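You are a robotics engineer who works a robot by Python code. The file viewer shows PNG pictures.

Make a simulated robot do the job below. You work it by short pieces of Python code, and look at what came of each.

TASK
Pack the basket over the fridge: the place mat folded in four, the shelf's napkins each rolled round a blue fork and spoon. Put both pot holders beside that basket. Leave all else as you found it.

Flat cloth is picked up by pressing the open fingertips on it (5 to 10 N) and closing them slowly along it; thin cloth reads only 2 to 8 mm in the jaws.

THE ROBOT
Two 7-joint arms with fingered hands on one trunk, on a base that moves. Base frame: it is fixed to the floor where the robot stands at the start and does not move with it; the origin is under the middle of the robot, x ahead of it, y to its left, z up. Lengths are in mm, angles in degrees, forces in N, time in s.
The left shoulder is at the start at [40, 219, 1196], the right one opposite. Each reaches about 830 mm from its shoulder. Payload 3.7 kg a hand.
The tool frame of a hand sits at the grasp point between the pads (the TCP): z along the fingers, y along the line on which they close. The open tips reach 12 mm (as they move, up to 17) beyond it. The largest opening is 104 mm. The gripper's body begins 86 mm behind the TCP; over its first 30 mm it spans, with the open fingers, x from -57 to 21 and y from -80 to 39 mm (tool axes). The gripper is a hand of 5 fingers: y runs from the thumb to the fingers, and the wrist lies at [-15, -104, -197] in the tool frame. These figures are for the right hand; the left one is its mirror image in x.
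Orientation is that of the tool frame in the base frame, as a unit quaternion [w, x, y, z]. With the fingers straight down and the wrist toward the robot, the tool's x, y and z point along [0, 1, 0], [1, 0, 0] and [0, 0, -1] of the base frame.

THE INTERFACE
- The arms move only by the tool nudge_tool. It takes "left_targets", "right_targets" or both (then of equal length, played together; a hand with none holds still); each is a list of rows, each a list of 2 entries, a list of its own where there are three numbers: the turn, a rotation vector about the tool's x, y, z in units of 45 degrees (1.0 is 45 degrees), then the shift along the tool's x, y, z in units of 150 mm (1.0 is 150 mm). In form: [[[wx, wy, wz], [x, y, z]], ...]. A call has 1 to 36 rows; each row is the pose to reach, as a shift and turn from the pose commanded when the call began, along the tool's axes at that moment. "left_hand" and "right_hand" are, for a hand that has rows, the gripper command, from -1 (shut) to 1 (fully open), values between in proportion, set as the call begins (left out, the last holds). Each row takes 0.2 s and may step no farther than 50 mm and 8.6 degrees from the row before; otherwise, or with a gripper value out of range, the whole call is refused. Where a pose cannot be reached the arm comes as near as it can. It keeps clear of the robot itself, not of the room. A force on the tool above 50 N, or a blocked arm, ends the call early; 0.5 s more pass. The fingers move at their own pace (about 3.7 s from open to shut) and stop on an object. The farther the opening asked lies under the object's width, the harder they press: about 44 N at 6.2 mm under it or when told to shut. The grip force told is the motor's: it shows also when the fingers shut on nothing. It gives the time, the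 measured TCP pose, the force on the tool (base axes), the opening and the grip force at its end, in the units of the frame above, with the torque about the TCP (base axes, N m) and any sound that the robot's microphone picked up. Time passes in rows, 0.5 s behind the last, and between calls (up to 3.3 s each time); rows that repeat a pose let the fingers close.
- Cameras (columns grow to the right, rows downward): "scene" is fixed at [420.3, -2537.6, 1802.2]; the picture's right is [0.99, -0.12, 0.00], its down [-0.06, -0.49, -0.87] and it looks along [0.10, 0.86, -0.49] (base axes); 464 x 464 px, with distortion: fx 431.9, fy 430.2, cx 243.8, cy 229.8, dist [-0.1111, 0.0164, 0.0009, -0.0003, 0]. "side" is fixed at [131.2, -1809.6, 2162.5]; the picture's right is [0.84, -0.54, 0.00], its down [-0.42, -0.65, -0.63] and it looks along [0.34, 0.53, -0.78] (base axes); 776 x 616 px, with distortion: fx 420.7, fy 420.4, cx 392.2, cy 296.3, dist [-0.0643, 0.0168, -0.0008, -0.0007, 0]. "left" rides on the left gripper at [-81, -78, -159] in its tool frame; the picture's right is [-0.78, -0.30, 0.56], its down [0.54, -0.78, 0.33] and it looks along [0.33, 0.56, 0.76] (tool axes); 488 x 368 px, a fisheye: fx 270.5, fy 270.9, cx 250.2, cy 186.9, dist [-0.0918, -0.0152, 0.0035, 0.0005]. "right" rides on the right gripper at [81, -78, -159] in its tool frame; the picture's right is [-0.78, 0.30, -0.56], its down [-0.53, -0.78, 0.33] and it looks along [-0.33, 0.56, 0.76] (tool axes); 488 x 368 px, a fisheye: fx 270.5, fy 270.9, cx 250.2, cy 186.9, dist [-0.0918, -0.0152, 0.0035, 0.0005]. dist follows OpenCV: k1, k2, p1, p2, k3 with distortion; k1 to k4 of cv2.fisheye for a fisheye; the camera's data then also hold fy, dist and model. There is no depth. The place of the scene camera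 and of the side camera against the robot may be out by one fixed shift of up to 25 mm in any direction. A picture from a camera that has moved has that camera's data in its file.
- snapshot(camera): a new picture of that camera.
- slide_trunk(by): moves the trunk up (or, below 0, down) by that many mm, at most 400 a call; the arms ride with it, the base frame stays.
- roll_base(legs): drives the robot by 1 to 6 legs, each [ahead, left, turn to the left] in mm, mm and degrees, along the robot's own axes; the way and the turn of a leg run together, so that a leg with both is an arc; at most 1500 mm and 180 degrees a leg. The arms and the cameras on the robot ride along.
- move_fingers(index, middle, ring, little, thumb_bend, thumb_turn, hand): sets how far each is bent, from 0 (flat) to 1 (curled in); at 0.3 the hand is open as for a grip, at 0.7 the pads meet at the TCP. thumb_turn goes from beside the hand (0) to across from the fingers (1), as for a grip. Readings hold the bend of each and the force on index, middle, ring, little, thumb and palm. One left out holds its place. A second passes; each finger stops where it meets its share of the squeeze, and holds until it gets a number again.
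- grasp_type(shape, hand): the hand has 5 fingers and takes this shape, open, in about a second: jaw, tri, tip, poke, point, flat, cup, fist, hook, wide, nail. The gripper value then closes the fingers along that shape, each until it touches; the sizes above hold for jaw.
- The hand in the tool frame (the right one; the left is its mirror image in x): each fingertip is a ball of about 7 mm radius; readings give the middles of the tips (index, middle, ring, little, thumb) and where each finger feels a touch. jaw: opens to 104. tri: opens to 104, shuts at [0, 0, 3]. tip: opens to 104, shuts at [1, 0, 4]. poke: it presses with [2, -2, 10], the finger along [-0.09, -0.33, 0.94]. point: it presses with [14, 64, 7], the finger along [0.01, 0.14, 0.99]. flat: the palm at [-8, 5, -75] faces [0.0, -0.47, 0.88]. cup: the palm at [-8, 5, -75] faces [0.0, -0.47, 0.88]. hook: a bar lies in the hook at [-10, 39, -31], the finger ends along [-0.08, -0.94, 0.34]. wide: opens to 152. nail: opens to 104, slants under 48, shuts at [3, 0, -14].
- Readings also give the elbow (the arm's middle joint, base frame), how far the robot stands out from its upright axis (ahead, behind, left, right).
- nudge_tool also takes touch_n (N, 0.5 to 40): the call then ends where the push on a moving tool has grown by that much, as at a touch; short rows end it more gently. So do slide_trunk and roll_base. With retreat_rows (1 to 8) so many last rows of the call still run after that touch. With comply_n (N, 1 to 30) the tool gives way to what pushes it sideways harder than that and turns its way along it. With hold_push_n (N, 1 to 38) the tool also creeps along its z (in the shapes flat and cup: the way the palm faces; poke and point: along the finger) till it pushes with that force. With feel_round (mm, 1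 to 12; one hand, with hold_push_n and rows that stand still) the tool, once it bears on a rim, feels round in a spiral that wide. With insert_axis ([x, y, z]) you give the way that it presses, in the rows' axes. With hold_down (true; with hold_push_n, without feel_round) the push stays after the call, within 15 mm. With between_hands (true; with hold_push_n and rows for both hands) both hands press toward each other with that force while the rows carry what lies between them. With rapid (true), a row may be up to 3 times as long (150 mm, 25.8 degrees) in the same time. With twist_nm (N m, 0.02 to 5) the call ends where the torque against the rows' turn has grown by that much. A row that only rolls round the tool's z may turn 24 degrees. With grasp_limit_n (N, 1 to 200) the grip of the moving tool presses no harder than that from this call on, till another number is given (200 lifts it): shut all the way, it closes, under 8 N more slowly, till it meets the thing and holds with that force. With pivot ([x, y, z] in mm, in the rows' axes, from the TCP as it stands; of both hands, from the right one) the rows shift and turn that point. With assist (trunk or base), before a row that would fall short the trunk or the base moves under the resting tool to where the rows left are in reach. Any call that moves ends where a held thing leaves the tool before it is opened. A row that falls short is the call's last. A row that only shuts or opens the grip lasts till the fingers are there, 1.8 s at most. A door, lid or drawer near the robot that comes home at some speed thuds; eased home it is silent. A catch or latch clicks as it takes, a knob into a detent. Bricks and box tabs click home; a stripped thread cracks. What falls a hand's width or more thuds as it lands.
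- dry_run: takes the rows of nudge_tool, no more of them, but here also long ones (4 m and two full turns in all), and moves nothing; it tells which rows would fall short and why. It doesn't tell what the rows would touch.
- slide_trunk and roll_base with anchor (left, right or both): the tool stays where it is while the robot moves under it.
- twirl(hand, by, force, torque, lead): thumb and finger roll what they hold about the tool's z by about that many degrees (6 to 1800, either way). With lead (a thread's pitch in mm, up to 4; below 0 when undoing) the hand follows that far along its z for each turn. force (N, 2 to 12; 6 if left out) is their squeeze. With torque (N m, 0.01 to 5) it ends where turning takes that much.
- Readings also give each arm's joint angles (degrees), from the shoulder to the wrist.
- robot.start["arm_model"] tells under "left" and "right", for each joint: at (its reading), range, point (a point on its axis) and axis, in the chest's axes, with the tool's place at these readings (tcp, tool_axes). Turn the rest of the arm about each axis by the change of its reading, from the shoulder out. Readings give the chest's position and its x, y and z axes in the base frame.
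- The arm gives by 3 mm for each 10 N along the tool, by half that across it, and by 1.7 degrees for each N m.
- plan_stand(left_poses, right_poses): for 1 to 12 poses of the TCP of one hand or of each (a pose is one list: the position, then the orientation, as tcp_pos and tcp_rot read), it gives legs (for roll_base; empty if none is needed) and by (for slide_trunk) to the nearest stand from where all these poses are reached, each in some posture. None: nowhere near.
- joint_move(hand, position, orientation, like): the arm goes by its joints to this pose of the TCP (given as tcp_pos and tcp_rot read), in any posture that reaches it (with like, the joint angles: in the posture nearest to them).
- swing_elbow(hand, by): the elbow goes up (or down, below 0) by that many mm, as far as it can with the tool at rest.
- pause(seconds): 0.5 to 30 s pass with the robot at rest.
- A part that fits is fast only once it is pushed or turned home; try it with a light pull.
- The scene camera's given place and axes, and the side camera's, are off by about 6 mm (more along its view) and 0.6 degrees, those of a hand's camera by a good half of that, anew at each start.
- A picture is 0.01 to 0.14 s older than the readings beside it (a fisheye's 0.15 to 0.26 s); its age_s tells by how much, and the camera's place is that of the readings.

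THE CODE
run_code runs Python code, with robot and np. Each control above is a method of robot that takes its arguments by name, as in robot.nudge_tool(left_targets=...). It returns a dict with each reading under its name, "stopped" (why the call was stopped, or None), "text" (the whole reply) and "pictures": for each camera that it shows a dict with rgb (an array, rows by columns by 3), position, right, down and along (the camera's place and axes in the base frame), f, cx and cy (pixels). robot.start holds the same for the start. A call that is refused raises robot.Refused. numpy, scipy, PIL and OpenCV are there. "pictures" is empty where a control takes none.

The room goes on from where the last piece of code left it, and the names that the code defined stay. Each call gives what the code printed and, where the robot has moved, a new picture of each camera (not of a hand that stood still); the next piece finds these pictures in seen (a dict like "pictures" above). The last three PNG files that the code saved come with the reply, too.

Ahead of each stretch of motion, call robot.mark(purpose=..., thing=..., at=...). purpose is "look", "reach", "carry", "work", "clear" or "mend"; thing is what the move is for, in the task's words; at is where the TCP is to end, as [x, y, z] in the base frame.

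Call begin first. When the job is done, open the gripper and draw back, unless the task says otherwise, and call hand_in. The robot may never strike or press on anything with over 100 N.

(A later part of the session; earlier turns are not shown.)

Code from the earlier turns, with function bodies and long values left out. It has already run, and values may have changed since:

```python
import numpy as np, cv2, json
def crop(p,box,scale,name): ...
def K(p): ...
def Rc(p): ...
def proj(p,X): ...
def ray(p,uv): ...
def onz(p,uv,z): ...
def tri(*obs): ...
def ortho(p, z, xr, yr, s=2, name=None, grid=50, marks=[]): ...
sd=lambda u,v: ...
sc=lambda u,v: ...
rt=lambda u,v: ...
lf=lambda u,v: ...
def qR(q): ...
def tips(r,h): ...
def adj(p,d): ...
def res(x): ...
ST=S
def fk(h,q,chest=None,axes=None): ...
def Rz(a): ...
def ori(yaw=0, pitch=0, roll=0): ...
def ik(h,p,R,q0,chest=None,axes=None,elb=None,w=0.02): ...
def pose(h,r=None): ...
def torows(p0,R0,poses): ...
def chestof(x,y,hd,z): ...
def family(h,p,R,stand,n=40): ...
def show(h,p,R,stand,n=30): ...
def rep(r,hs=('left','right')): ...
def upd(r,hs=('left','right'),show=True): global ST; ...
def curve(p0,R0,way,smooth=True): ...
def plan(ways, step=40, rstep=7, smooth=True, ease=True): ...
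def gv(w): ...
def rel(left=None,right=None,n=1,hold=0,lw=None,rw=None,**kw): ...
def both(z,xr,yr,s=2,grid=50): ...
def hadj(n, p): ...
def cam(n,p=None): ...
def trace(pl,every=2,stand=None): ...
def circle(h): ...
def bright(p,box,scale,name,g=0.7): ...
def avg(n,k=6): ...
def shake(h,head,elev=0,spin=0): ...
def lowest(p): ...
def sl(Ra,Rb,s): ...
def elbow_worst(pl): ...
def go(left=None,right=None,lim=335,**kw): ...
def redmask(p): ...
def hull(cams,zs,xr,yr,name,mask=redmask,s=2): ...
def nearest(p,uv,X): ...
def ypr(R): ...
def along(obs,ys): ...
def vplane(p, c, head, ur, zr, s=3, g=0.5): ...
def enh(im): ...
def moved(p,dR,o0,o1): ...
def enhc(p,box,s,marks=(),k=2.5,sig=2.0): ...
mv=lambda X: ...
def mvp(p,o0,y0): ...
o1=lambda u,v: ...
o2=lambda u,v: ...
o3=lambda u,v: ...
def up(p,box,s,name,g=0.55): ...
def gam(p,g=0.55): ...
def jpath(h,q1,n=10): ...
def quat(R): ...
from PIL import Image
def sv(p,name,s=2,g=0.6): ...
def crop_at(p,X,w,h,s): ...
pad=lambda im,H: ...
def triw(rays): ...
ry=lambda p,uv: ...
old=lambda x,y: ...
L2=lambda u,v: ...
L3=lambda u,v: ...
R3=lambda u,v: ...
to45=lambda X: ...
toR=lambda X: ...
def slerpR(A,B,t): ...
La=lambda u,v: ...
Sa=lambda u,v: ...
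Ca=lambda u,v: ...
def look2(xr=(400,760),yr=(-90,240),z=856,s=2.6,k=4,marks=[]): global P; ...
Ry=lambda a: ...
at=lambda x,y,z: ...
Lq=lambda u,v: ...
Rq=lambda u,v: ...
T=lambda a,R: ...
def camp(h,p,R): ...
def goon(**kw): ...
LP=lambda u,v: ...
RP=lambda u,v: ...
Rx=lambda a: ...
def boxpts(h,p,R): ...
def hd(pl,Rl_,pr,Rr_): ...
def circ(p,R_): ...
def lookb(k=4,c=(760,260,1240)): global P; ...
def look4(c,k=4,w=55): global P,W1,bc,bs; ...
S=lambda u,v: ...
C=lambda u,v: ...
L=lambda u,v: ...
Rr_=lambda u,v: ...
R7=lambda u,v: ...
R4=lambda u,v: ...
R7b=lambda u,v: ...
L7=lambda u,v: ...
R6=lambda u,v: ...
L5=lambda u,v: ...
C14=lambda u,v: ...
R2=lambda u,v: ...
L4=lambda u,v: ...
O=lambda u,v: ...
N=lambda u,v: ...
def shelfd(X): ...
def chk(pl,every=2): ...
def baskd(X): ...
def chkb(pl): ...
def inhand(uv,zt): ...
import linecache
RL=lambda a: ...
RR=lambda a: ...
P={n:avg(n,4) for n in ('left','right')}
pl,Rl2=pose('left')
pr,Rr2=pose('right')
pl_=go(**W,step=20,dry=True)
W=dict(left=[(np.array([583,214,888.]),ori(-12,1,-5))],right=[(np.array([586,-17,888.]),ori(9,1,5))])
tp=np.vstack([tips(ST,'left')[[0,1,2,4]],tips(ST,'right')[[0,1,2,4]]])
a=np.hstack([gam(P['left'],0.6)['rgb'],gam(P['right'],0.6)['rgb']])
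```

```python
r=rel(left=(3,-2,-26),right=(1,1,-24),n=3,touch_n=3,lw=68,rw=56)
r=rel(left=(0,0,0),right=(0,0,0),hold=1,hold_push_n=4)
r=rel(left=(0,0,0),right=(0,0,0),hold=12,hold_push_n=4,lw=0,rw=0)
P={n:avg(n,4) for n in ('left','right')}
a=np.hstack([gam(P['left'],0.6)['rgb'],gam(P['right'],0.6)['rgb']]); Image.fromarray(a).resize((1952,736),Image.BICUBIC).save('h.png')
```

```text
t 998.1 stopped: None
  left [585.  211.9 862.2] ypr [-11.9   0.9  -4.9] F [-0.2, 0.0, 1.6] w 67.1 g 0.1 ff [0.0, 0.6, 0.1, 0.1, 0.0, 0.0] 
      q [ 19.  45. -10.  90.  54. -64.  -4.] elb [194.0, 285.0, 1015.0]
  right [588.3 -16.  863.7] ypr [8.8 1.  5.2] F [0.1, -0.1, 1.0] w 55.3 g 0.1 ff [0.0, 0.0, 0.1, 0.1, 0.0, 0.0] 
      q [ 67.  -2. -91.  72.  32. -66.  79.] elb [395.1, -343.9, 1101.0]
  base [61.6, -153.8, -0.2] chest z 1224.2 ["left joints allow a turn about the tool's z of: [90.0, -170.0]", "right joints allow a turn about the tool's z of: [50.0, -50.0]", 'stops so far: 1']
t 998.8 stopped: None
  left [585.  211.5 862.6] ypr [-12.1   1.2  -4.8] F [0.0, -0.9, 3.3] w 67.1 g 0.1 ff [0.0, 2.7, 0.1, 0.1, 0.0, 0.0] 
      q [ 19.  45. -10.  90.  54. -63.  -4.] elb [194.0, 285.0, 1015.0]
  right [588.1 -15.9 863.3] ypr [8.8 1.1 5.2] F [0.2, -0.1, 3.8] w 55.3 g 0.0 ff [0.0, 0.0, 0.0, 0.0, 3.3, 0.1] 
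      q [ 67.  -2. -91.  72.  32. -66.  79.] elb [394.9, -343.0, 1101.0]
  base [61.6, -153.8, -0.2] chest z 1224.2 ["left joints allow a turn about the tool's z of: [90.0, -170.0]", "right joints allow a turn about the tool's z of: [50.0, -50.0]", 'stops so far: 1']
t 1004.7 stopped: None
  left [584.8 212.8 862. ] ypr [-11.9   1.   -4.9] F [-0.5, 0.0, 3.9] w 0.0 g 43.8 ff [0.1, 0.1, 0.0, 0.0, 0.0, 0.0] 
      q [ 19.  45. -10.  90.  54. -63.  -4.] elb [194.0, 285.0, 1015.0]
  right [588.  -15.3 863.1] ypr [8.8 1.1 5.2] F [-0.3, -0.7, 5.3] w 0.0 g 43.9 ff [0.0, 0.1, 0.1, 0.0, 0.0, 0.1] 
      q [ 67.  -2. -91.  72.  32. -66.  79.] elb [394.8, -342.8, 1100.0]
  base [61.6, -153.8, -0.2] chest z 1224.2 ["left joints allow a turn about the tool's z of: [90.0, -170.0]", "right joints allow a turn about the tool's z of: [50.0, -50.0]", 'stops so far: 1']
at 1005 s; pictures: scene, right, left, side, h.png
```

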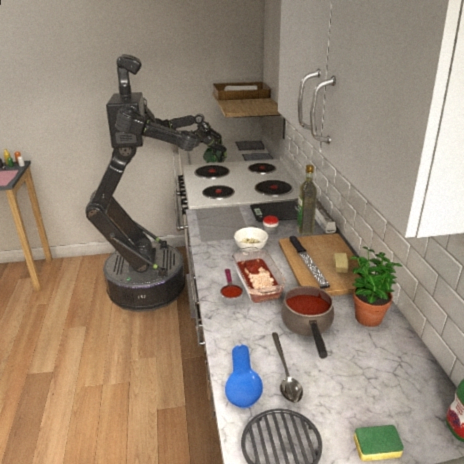

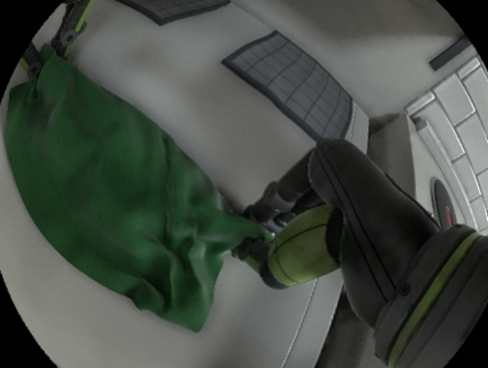

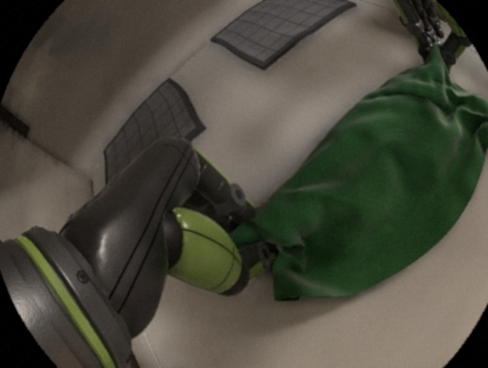

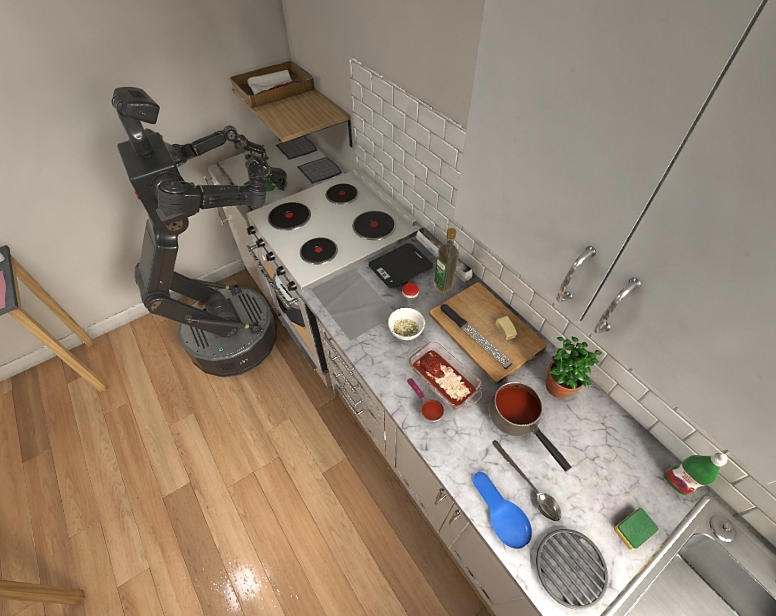

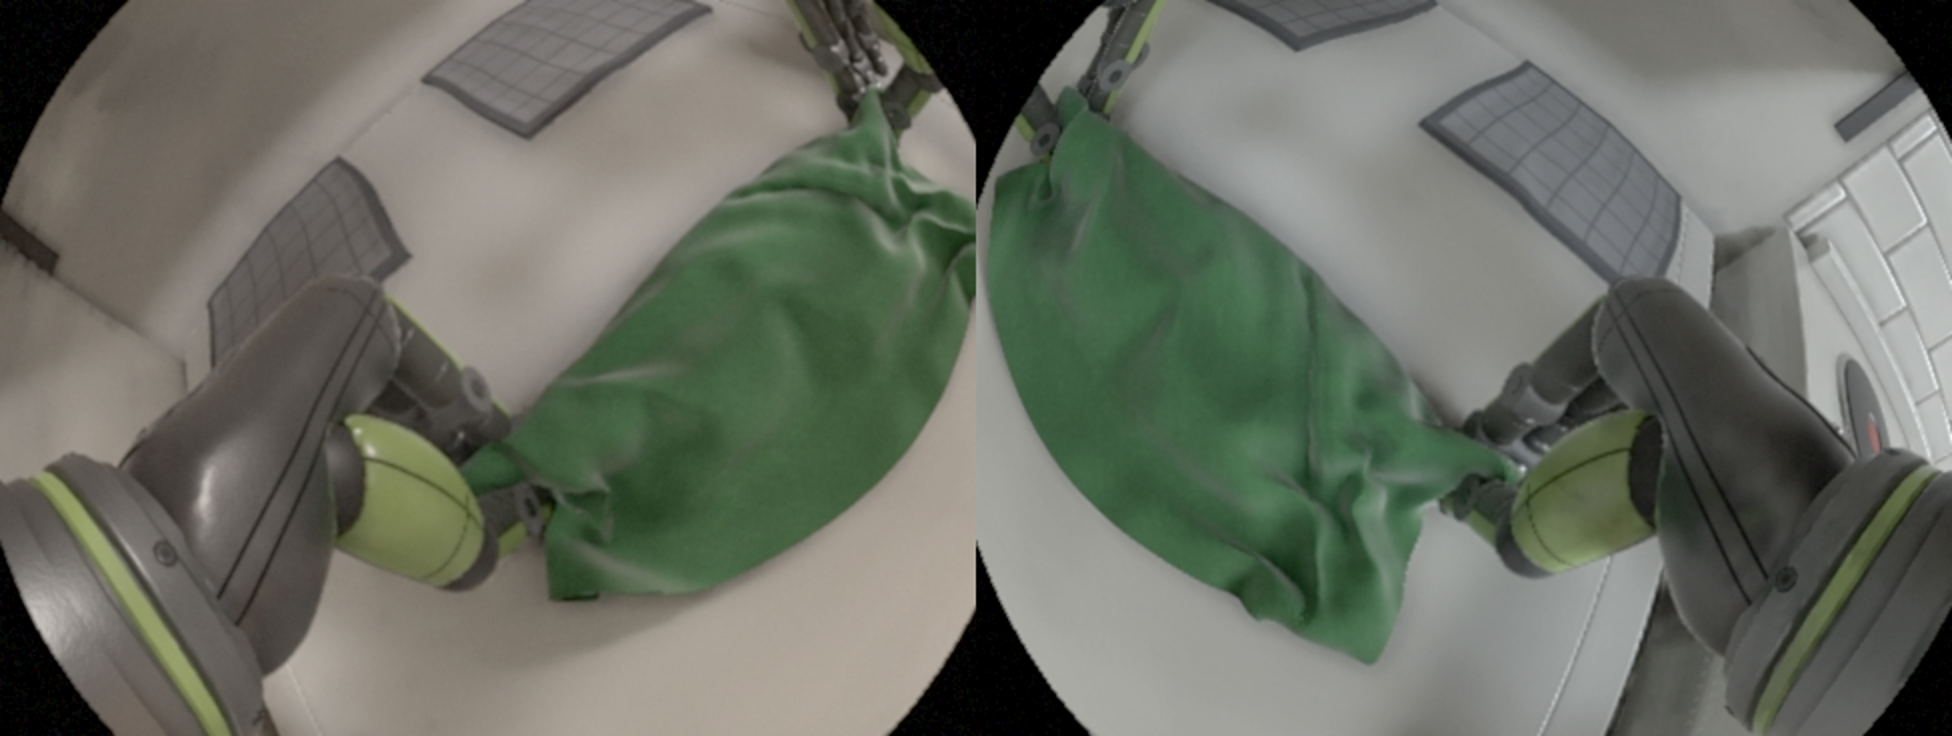

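```python
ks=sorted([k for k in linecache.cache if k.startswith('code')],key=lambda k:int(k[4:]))
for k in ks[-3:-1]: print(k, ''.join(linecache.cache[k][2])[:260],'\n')
for h in ('left','right'): print(h,pose(h)[0],ypr(pose(h)[1]),ST[h+'_width'],ST[h+'_grasp_force'])
P={n:avg(n,4) for n in ('left','right')}
print({n:np.round(P[n]['position']) for n in P})
a=np.hstack([gam(P['left'],0.6)['rgb'],gam(P['right'],0.6)['rgb']]); Image.fromarray(a).resize((1952,736),Image.BICUBIC).save('h.png')
```

```text
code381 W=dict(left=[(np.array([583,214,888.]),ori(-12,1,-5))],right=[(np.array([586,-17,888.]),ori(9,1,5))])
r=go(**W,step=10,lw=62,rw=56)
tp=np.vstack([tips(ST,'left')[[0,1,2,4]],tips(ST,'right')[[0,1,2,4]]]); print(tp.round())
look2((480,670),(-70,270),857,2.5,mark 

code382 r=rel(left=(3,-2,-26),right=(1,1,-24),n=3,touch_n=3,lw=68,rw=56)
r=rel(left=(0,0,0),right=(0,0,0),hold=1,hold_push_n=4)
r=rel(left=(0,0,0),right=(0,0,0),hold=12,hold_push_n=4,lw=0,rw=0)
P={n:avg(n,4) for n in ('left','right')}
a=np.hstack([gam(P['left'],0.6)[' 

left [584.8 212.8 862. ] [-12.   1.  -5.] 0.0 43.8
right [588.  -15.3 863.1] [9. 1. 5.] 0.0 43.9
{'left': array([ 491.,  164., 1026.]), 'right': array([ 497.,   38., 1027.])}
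at 1005 s; pictures: h.png
```

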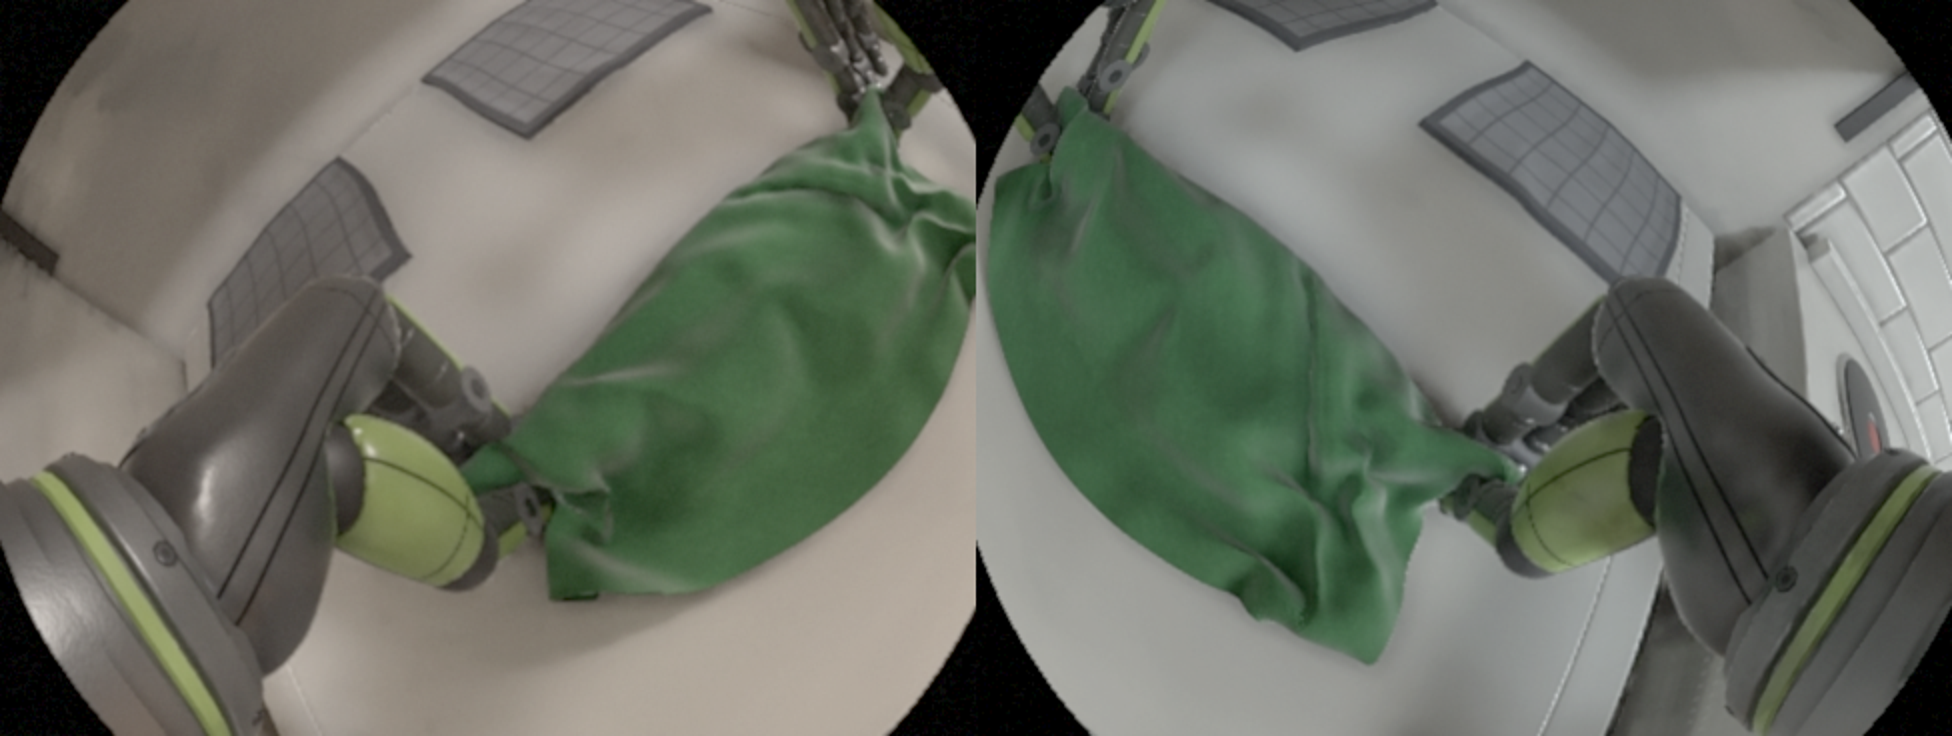

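```python
robot.mark(purpose='work',thing='green napkin roll',at=[590,209,945])
pl,Rl=pose('left'); pr,Rr=pose('right')
r=go(left=[(np.array([587,210,900.]),T(8,Rl))],right=[(np.array([590,-12,901.]),T(8,Rr))],step=7,rstep=3)
P={n:avg(n,4) for n in ('left','right')}
a=np.hstack([gam(P['left'],0.6)['rgb'],gam(P['right'],0.6)['rgb']]); Image.fromarray(a).resize((1952,736),Image.BICUBIC).save('h.png')
```

```text
t 1006.6 stopped: None
  left [587.  208.8 898.4] ypr [-12.1   8.5  -3.5] F [-0.5, -0.6, -0.1] w 0.0 g 44.0 ff [0.1, 0.1, 0.0, 0.0, 0.0, 0.0] 
      q [ 14.  47.  -6.  97.  54. -59.  -2.] elb [176.1, 292.9, 1017.0]
  right [590.7 -12.2 899.2] ypr [9.  9.  3.8] F [0.5, 0.2, -0.3] w 0.0 g 43.6 ff [0.1, 0.1, 0.0, 0.0, 0.1, 0.1] 
      q [ 69.  -1. -91.  79.  24. -71.  83.] elb [399.0, -348.1, 1109.1]
  base [61.6, -153.8, -0.2] chest z 1224.2 ["left joints allow a turn about the tool's z of: [160.0, -220.0]", "right joints allow a turn about the tool's z of: [60.0, -50.0]", 'stops so far: 1']
at 1007 s; pictures: scene, right, left, side, h.png
```

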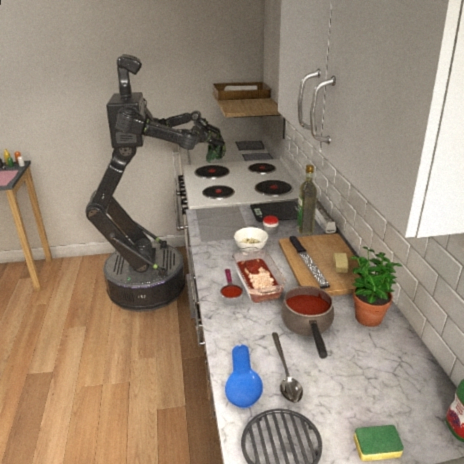

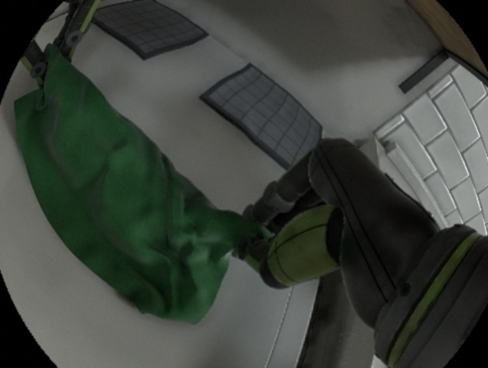

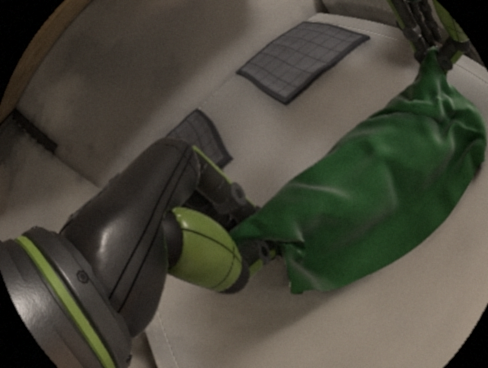

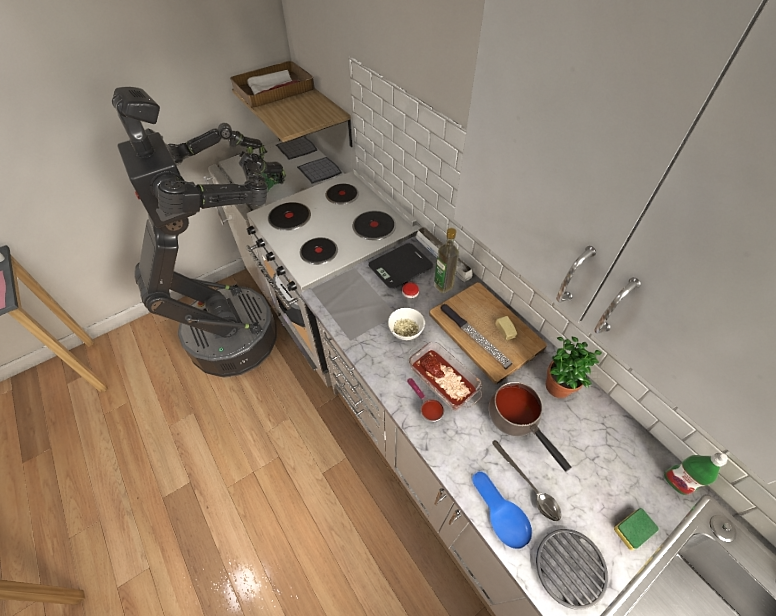

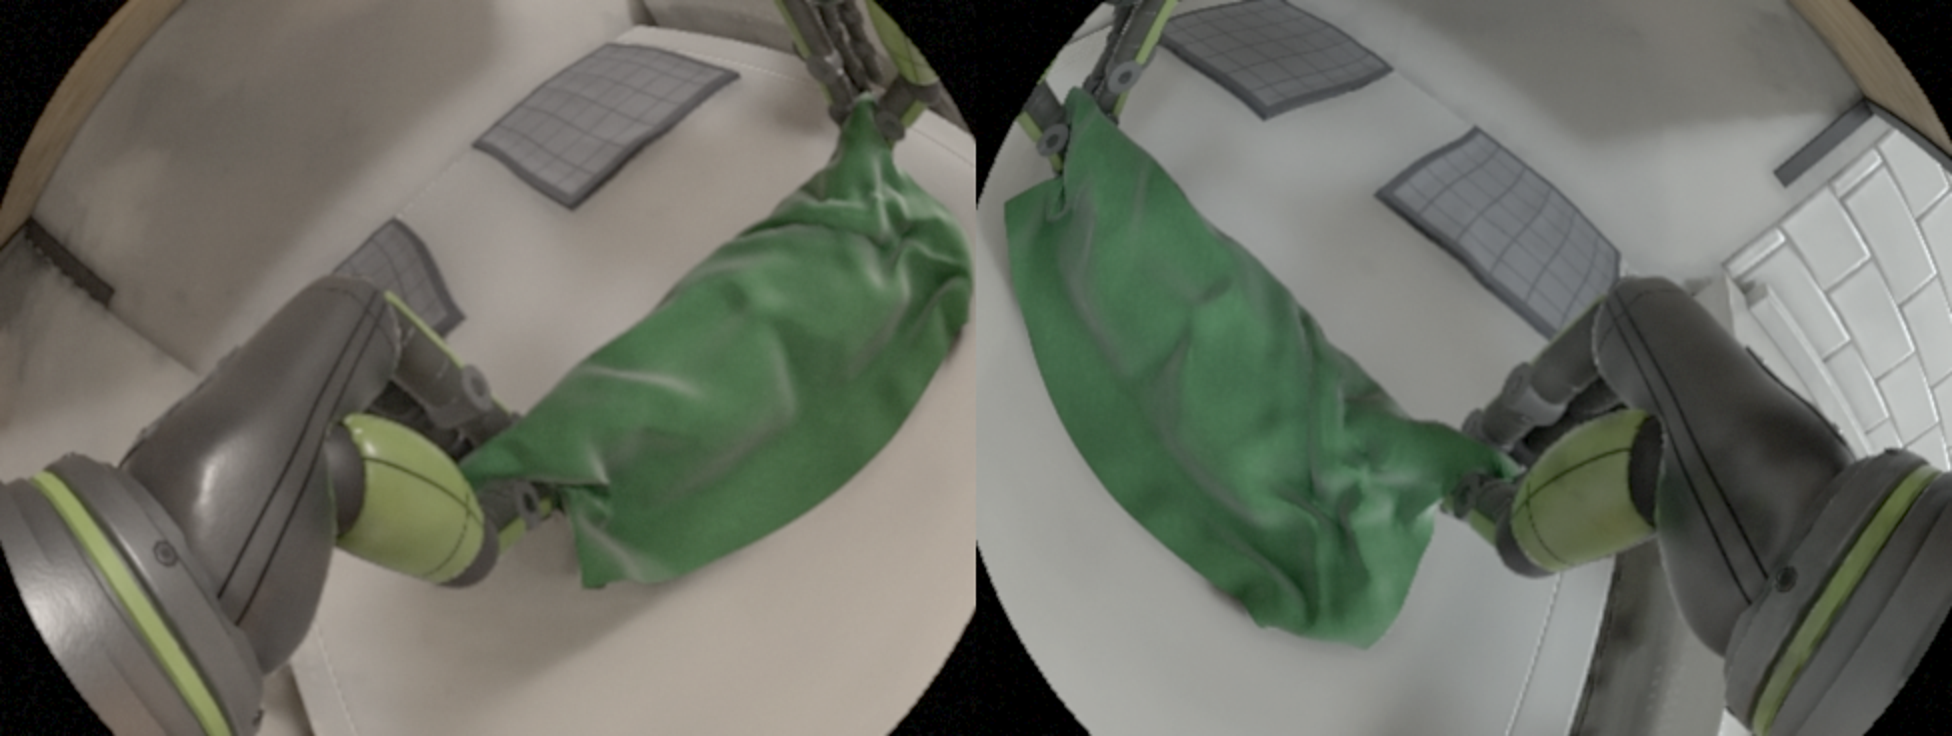

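```python
W=dict(left=[(np.array([598,209,932.]),T(26,Rl)),(np.array([612,209,956.]),T(44,Rl))],right=[(np.array([602,-11,933.]),T(26,Rr)),(np.array([617,-11,957.]),T(44,Rr))])
pl_=go(**W,step=10,rstep=5,dry=True); chk(pl_,4); print(elbow_worst(pl_))
r=go(**W,step=10,rstep=5,hold=1)
P={n:avg(n,4) for n in ('left','right','side','scene')}
a=np.hstack([gam(P['left'],0.6)['rgb'],gam(P['right'],0.6)['rgb']]); Image.fromarray(a).resize((1952,736),Image.BICUBIC).save('h.png')
i1=enhc(gam(P['side'],0.8),crop_at(P['side'],(610,100,910),40,40,8),9); i2=enhc(gam(P['scene'],0.8),crop_at(P['scene'],(610,100,910),30,30,8),12); h=min(i1.shape[0],i2.shape[0]); Image.fromarray(np.hstack([i1[:h],i2[:h]])).save('s.png')
```

```text
9 rows: every row is in reach
l [588. 209. 903.] [ 13.  46.  -5.  98.  54. -57.  -3.] 0.0 E [ 173.  295. 1014.] W [ 458.  263. 1076.] shelf 116 116 zmin 923
l [599. 209. 935.] [  3.  44.   3. 104.  52. -40.  -8.] 0.0 E [135. 287. 997.] W [ 421.  263. 1059.] shelf 100 156 zmin 944
l [612. 209. 956.] [ -2.  43.   3. 103.  57. -19. -18.] 0.0 E [116. 284. 992.] W [ 406.  263. 1026.] shelf 93 187 zmin 951
r [592. -12. 904.] [ 69.  -1. -92.  80.  22. -71.  84.] 0.0 E [ 400. -346. 1109.] W [ 458.  -61. 1076.] shelf 124 129 zmin 923
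r [603. -11. 936.] [ 69.  -1. -97.  86.   2. -76.  94.] 0.0 E [ 400. -348. 1109.] W [ 423.  -60. 1059.] shelf 103 168 zmin 945
r [617. -11. 957.] [  68.   -2. -104.   84.  -15.  -80.  101.] 0.0 E [ 397. -342. 1104.] W [ 410.  -60. 1025.] shelf 100 191 zmin 953
298.78597170524364
t 1009.8 stopped: None
  left [612.5 209.1 955.9] ypr [-16.8  43.8   6.8] F [-0.3, 0.0, -0.1] w 0.0 g 44.1 ff [0.0, 0.0, 0.0, 0.0, 0.0, 0.0] 
      q [ -2.  43.   3. 103.  57. -19. -19.] elb [114.1, 281.1, 992.2]
  right [616.3 -10.8 957. ] ypr [12.2 44.3 -3.1] F [0.5, 0.2, -0.3] w 0.0 g 43.5 ff [0.0, 0.0, 0.0, 0.0, 0.1, 0.0] 
      q [  69.   -2. -104.   85.  -14.  -80.  101.] elb [397.1, -345.2, 1106.2]
  base [61.6, -153.8, -0.2] chest z 1224.1 ["left joints allow a turn about the tool's z of: [10.0, -50.0]", "right joints allow a turn about the tool's z of: [50.0, -150.0]", 'stops so far: 1']
at 1010 s; pictures: scene, right, left, side, h.png, s.png
```

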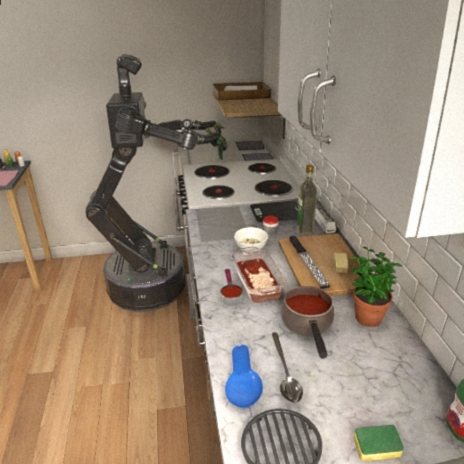

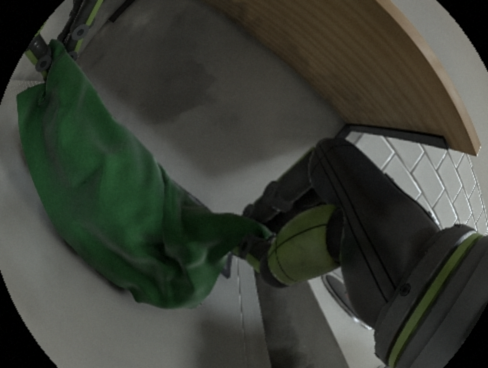

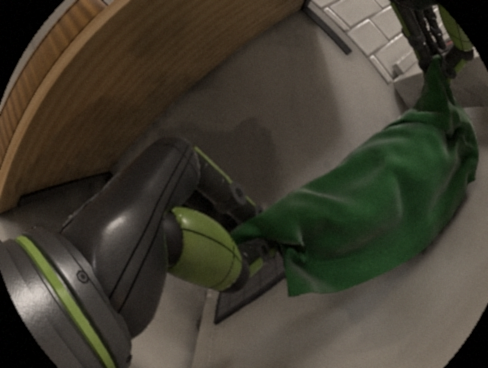

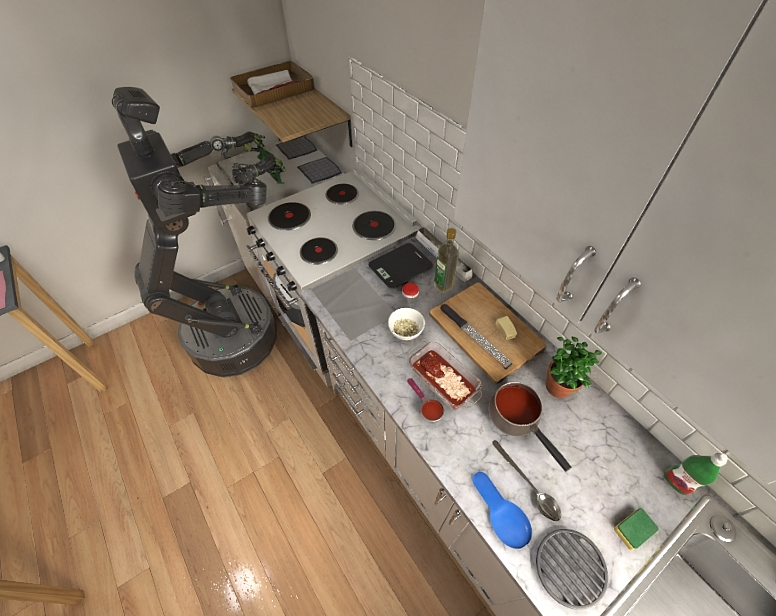

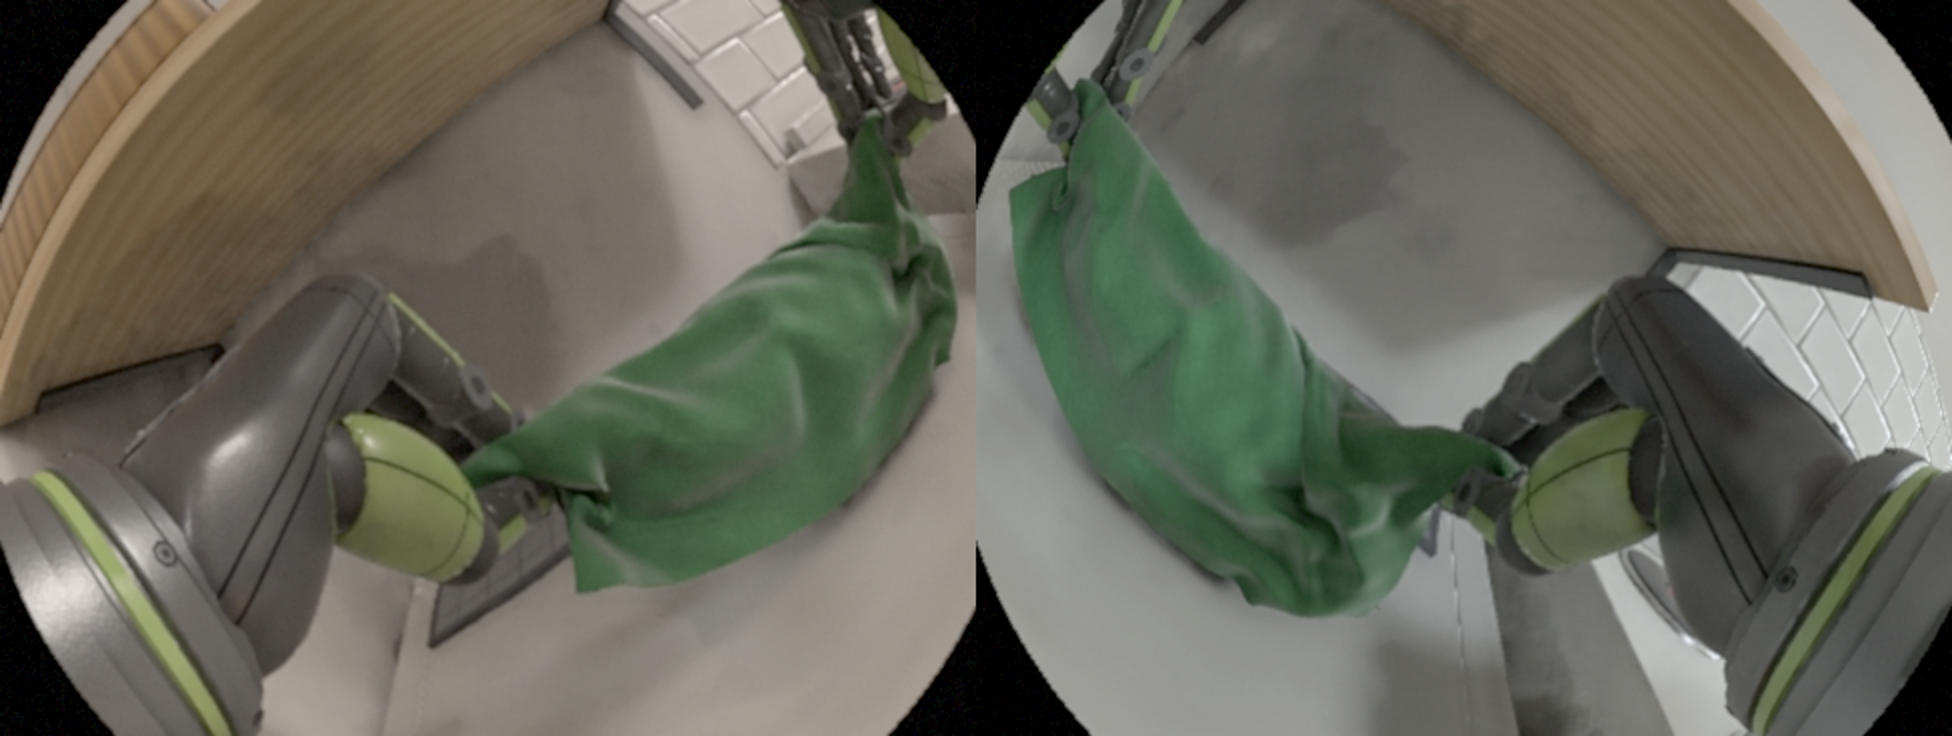

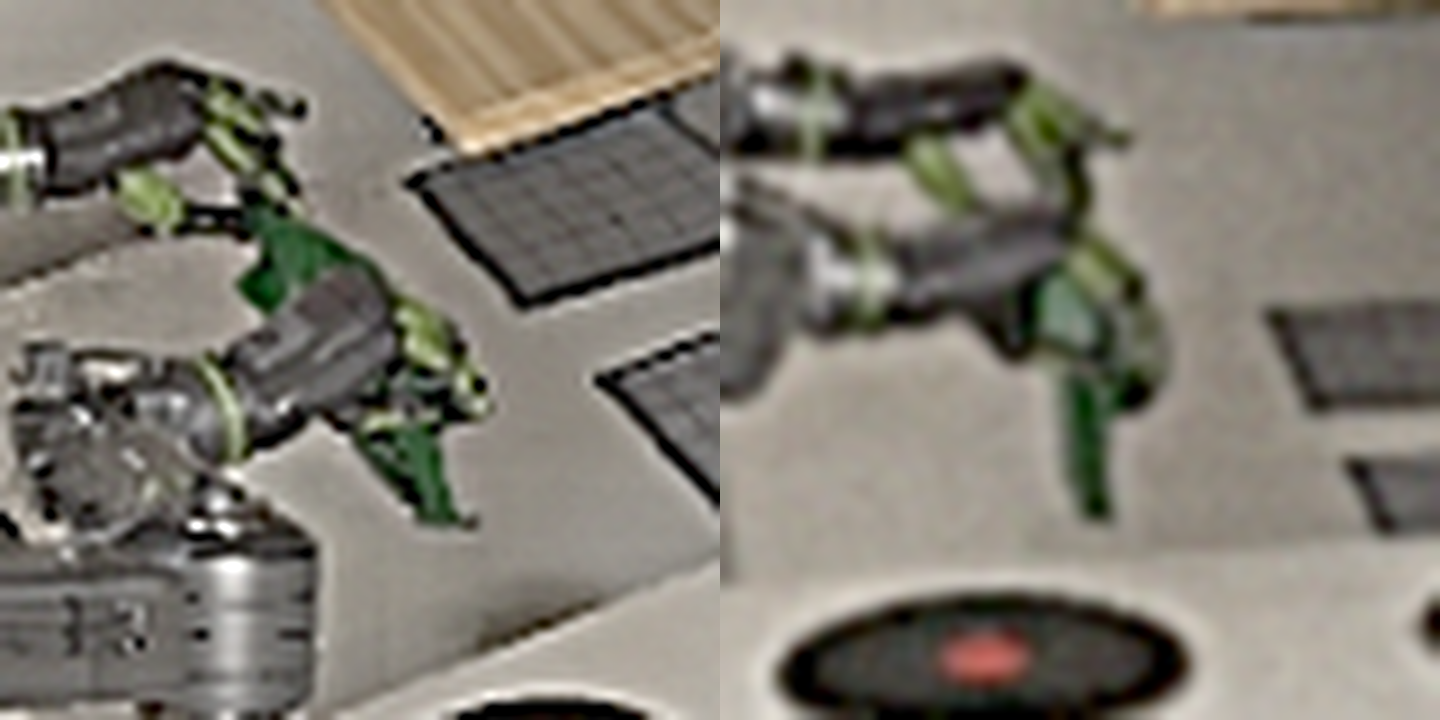

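```python
robot.mark(purpose='work',thing='green napkin roll',at=[518,209,878])
W=dict(left=[((606,209,946),T(45,Rl)),((578,209,938),T(45,Rl)),((548,209,912),T(44,Rl)),((518,209,879),T(38,Rl))],
       right=[((611,-11,948),T(45,Rr)),((583,-11,940),T(45,Rr)),((553,-11,914),T(44,Rr)),((523,-11,880),T(38,Rr))])
pl_=go(**W,step=12,rstep=4,dry=True); chk(pl_,4); print(elbow_worst(pl_))
```

```text
12 rows: every row is in reach
l [610. 209. 951.] [ -3.  43.   2. 103.  58. -17. -20.] 0.0 E [112. 284. 992.] W [ 404.  262. 1020.] shelf 100 193 zmin 946
l [569. 209. 933.] [-13.  45.   5. 107.  60. -11. -21.] 0.0 E [  71.  291. 1001.] W [ 363.  263. 1000.] shelf 136 238 zmin 927
l [537. 209. 900.] [-21.  46.   6. 108.  61.  -8. -21.] 0.0 E [  44.  295. 1011.] W [334. 263. 979.] shelf 175 274 zmin 898
l [518. 209. 879.] [-24.  45.   7. 109.  61. -10. -21.] 0.0 E [  32.  292. 1012.] W [321. 263. 971.] shelf 196 289 zmin 879
r [614. -11. 952.] [  68.   -2. -105.   84.  -15.  -80.  102.] 0.0 E [ 396. -341. 1103.] W [ 407.  -60. 1019.] shelf 106 195 zmin 948
r [574. -11. 935.] [  65.   -2. -107.   89.  -18.  -87.  103.] 0.0 E [ 388. -340. 1086.] W [ 366.  -60. 1000.] shelf 144 226 zmin 930
r [542. -11. 902.] [  61.   -3. -109.   90.  -19.  -89.  104.] 0.0 E [ 378. -337. 1067.] W [337. -60. 978.] shelf 184 252 zmin 900
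r [523. -11. 880.] [  59.   -3. -110.   90.  -18.  -89.  104.] 0.0 E [ 371. -336. 1056.] W [324. -60. 969.] shelf 205 264 zmin 881
305.7363838663949
at 1010 s; pictures: scene, side
```

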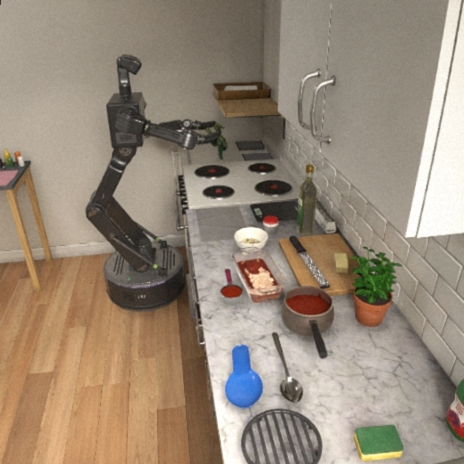

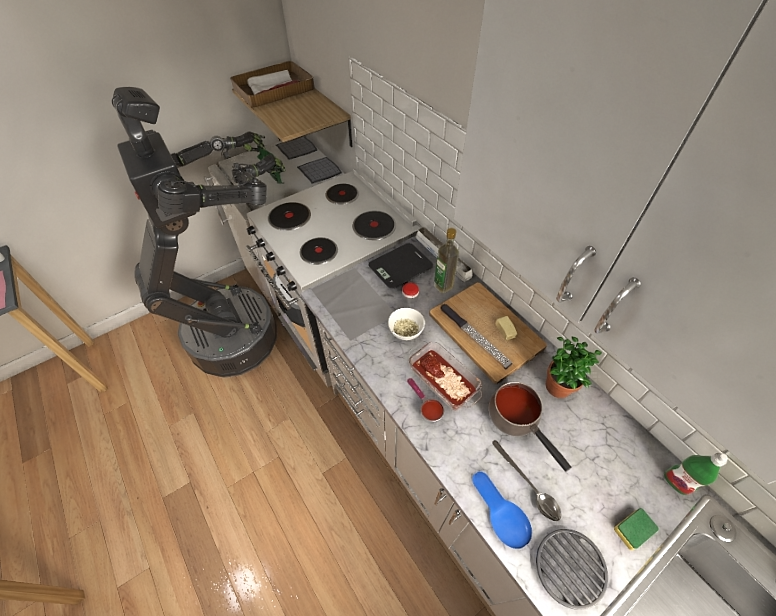

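```python
r=go(**W,step=12,rstep=4,hold=1)
look2((460,690),(-70,270),862,2.4)
a=np.hstack([gam(P['left'],0.6)['rgb'],gam(P['right'],0.6)['rgb']]); Image.fromarray(a).resize((1952,736),Image.BICUBIC).save('h.png')
P2={n:avg(n,4) for n in ('side','scene')}
i1=enhc(gam(P2['side'],0.8),crop_at(P2['side'],(540,100,870),40,40,8),9); i2=enhc(gam(P2['scene'],0.8),crop_at(P2['scene'],(540,100,870),30,30,8),12); h=min(i1.shape[0],i2.shape[0]); Image.fromarray(np.hstack([i1[:h],i2[:h]])).save('s.png')
```

```text
t 1012.7 stopped: None
  left [517.8 208.4 879.1] ypr [-15.2  38.3   4.4] F [-0.2, -0.2, 0.8] w 0.0 g 43.8 ff [0.0, 0.1, 0.0, 0.0, 0.1, 0.1] 
      q [-24.  45.   7. 109.  61. -10. -21.] elb [29.8, 290.1, 1012.9]
  right [523.  -11.4 879.7] ypr [11.3 38.7 -1.9] F [0.3, 0.0, 0.5] w 0.0 g 43.9 ff [0.0, 0.0, 0.0, 0.1, 0.1, 0.0] 
      q [  54.   -1. -104.   90.  -23.  -88.   99.] elb [356.0, -347.0, 1033.0]
  base [61.6, -153.8, -0.2] chest z 1224.6 ["left joints allow a turn about the tool's z of: [260.0, -40.0]", "right joints allow a turn about the tool's z of: [40.0, -120.0]", 'stops so far: 1']
at 1013 s; pictures: scene, right, left, side, o.png, h.png, s.png
```

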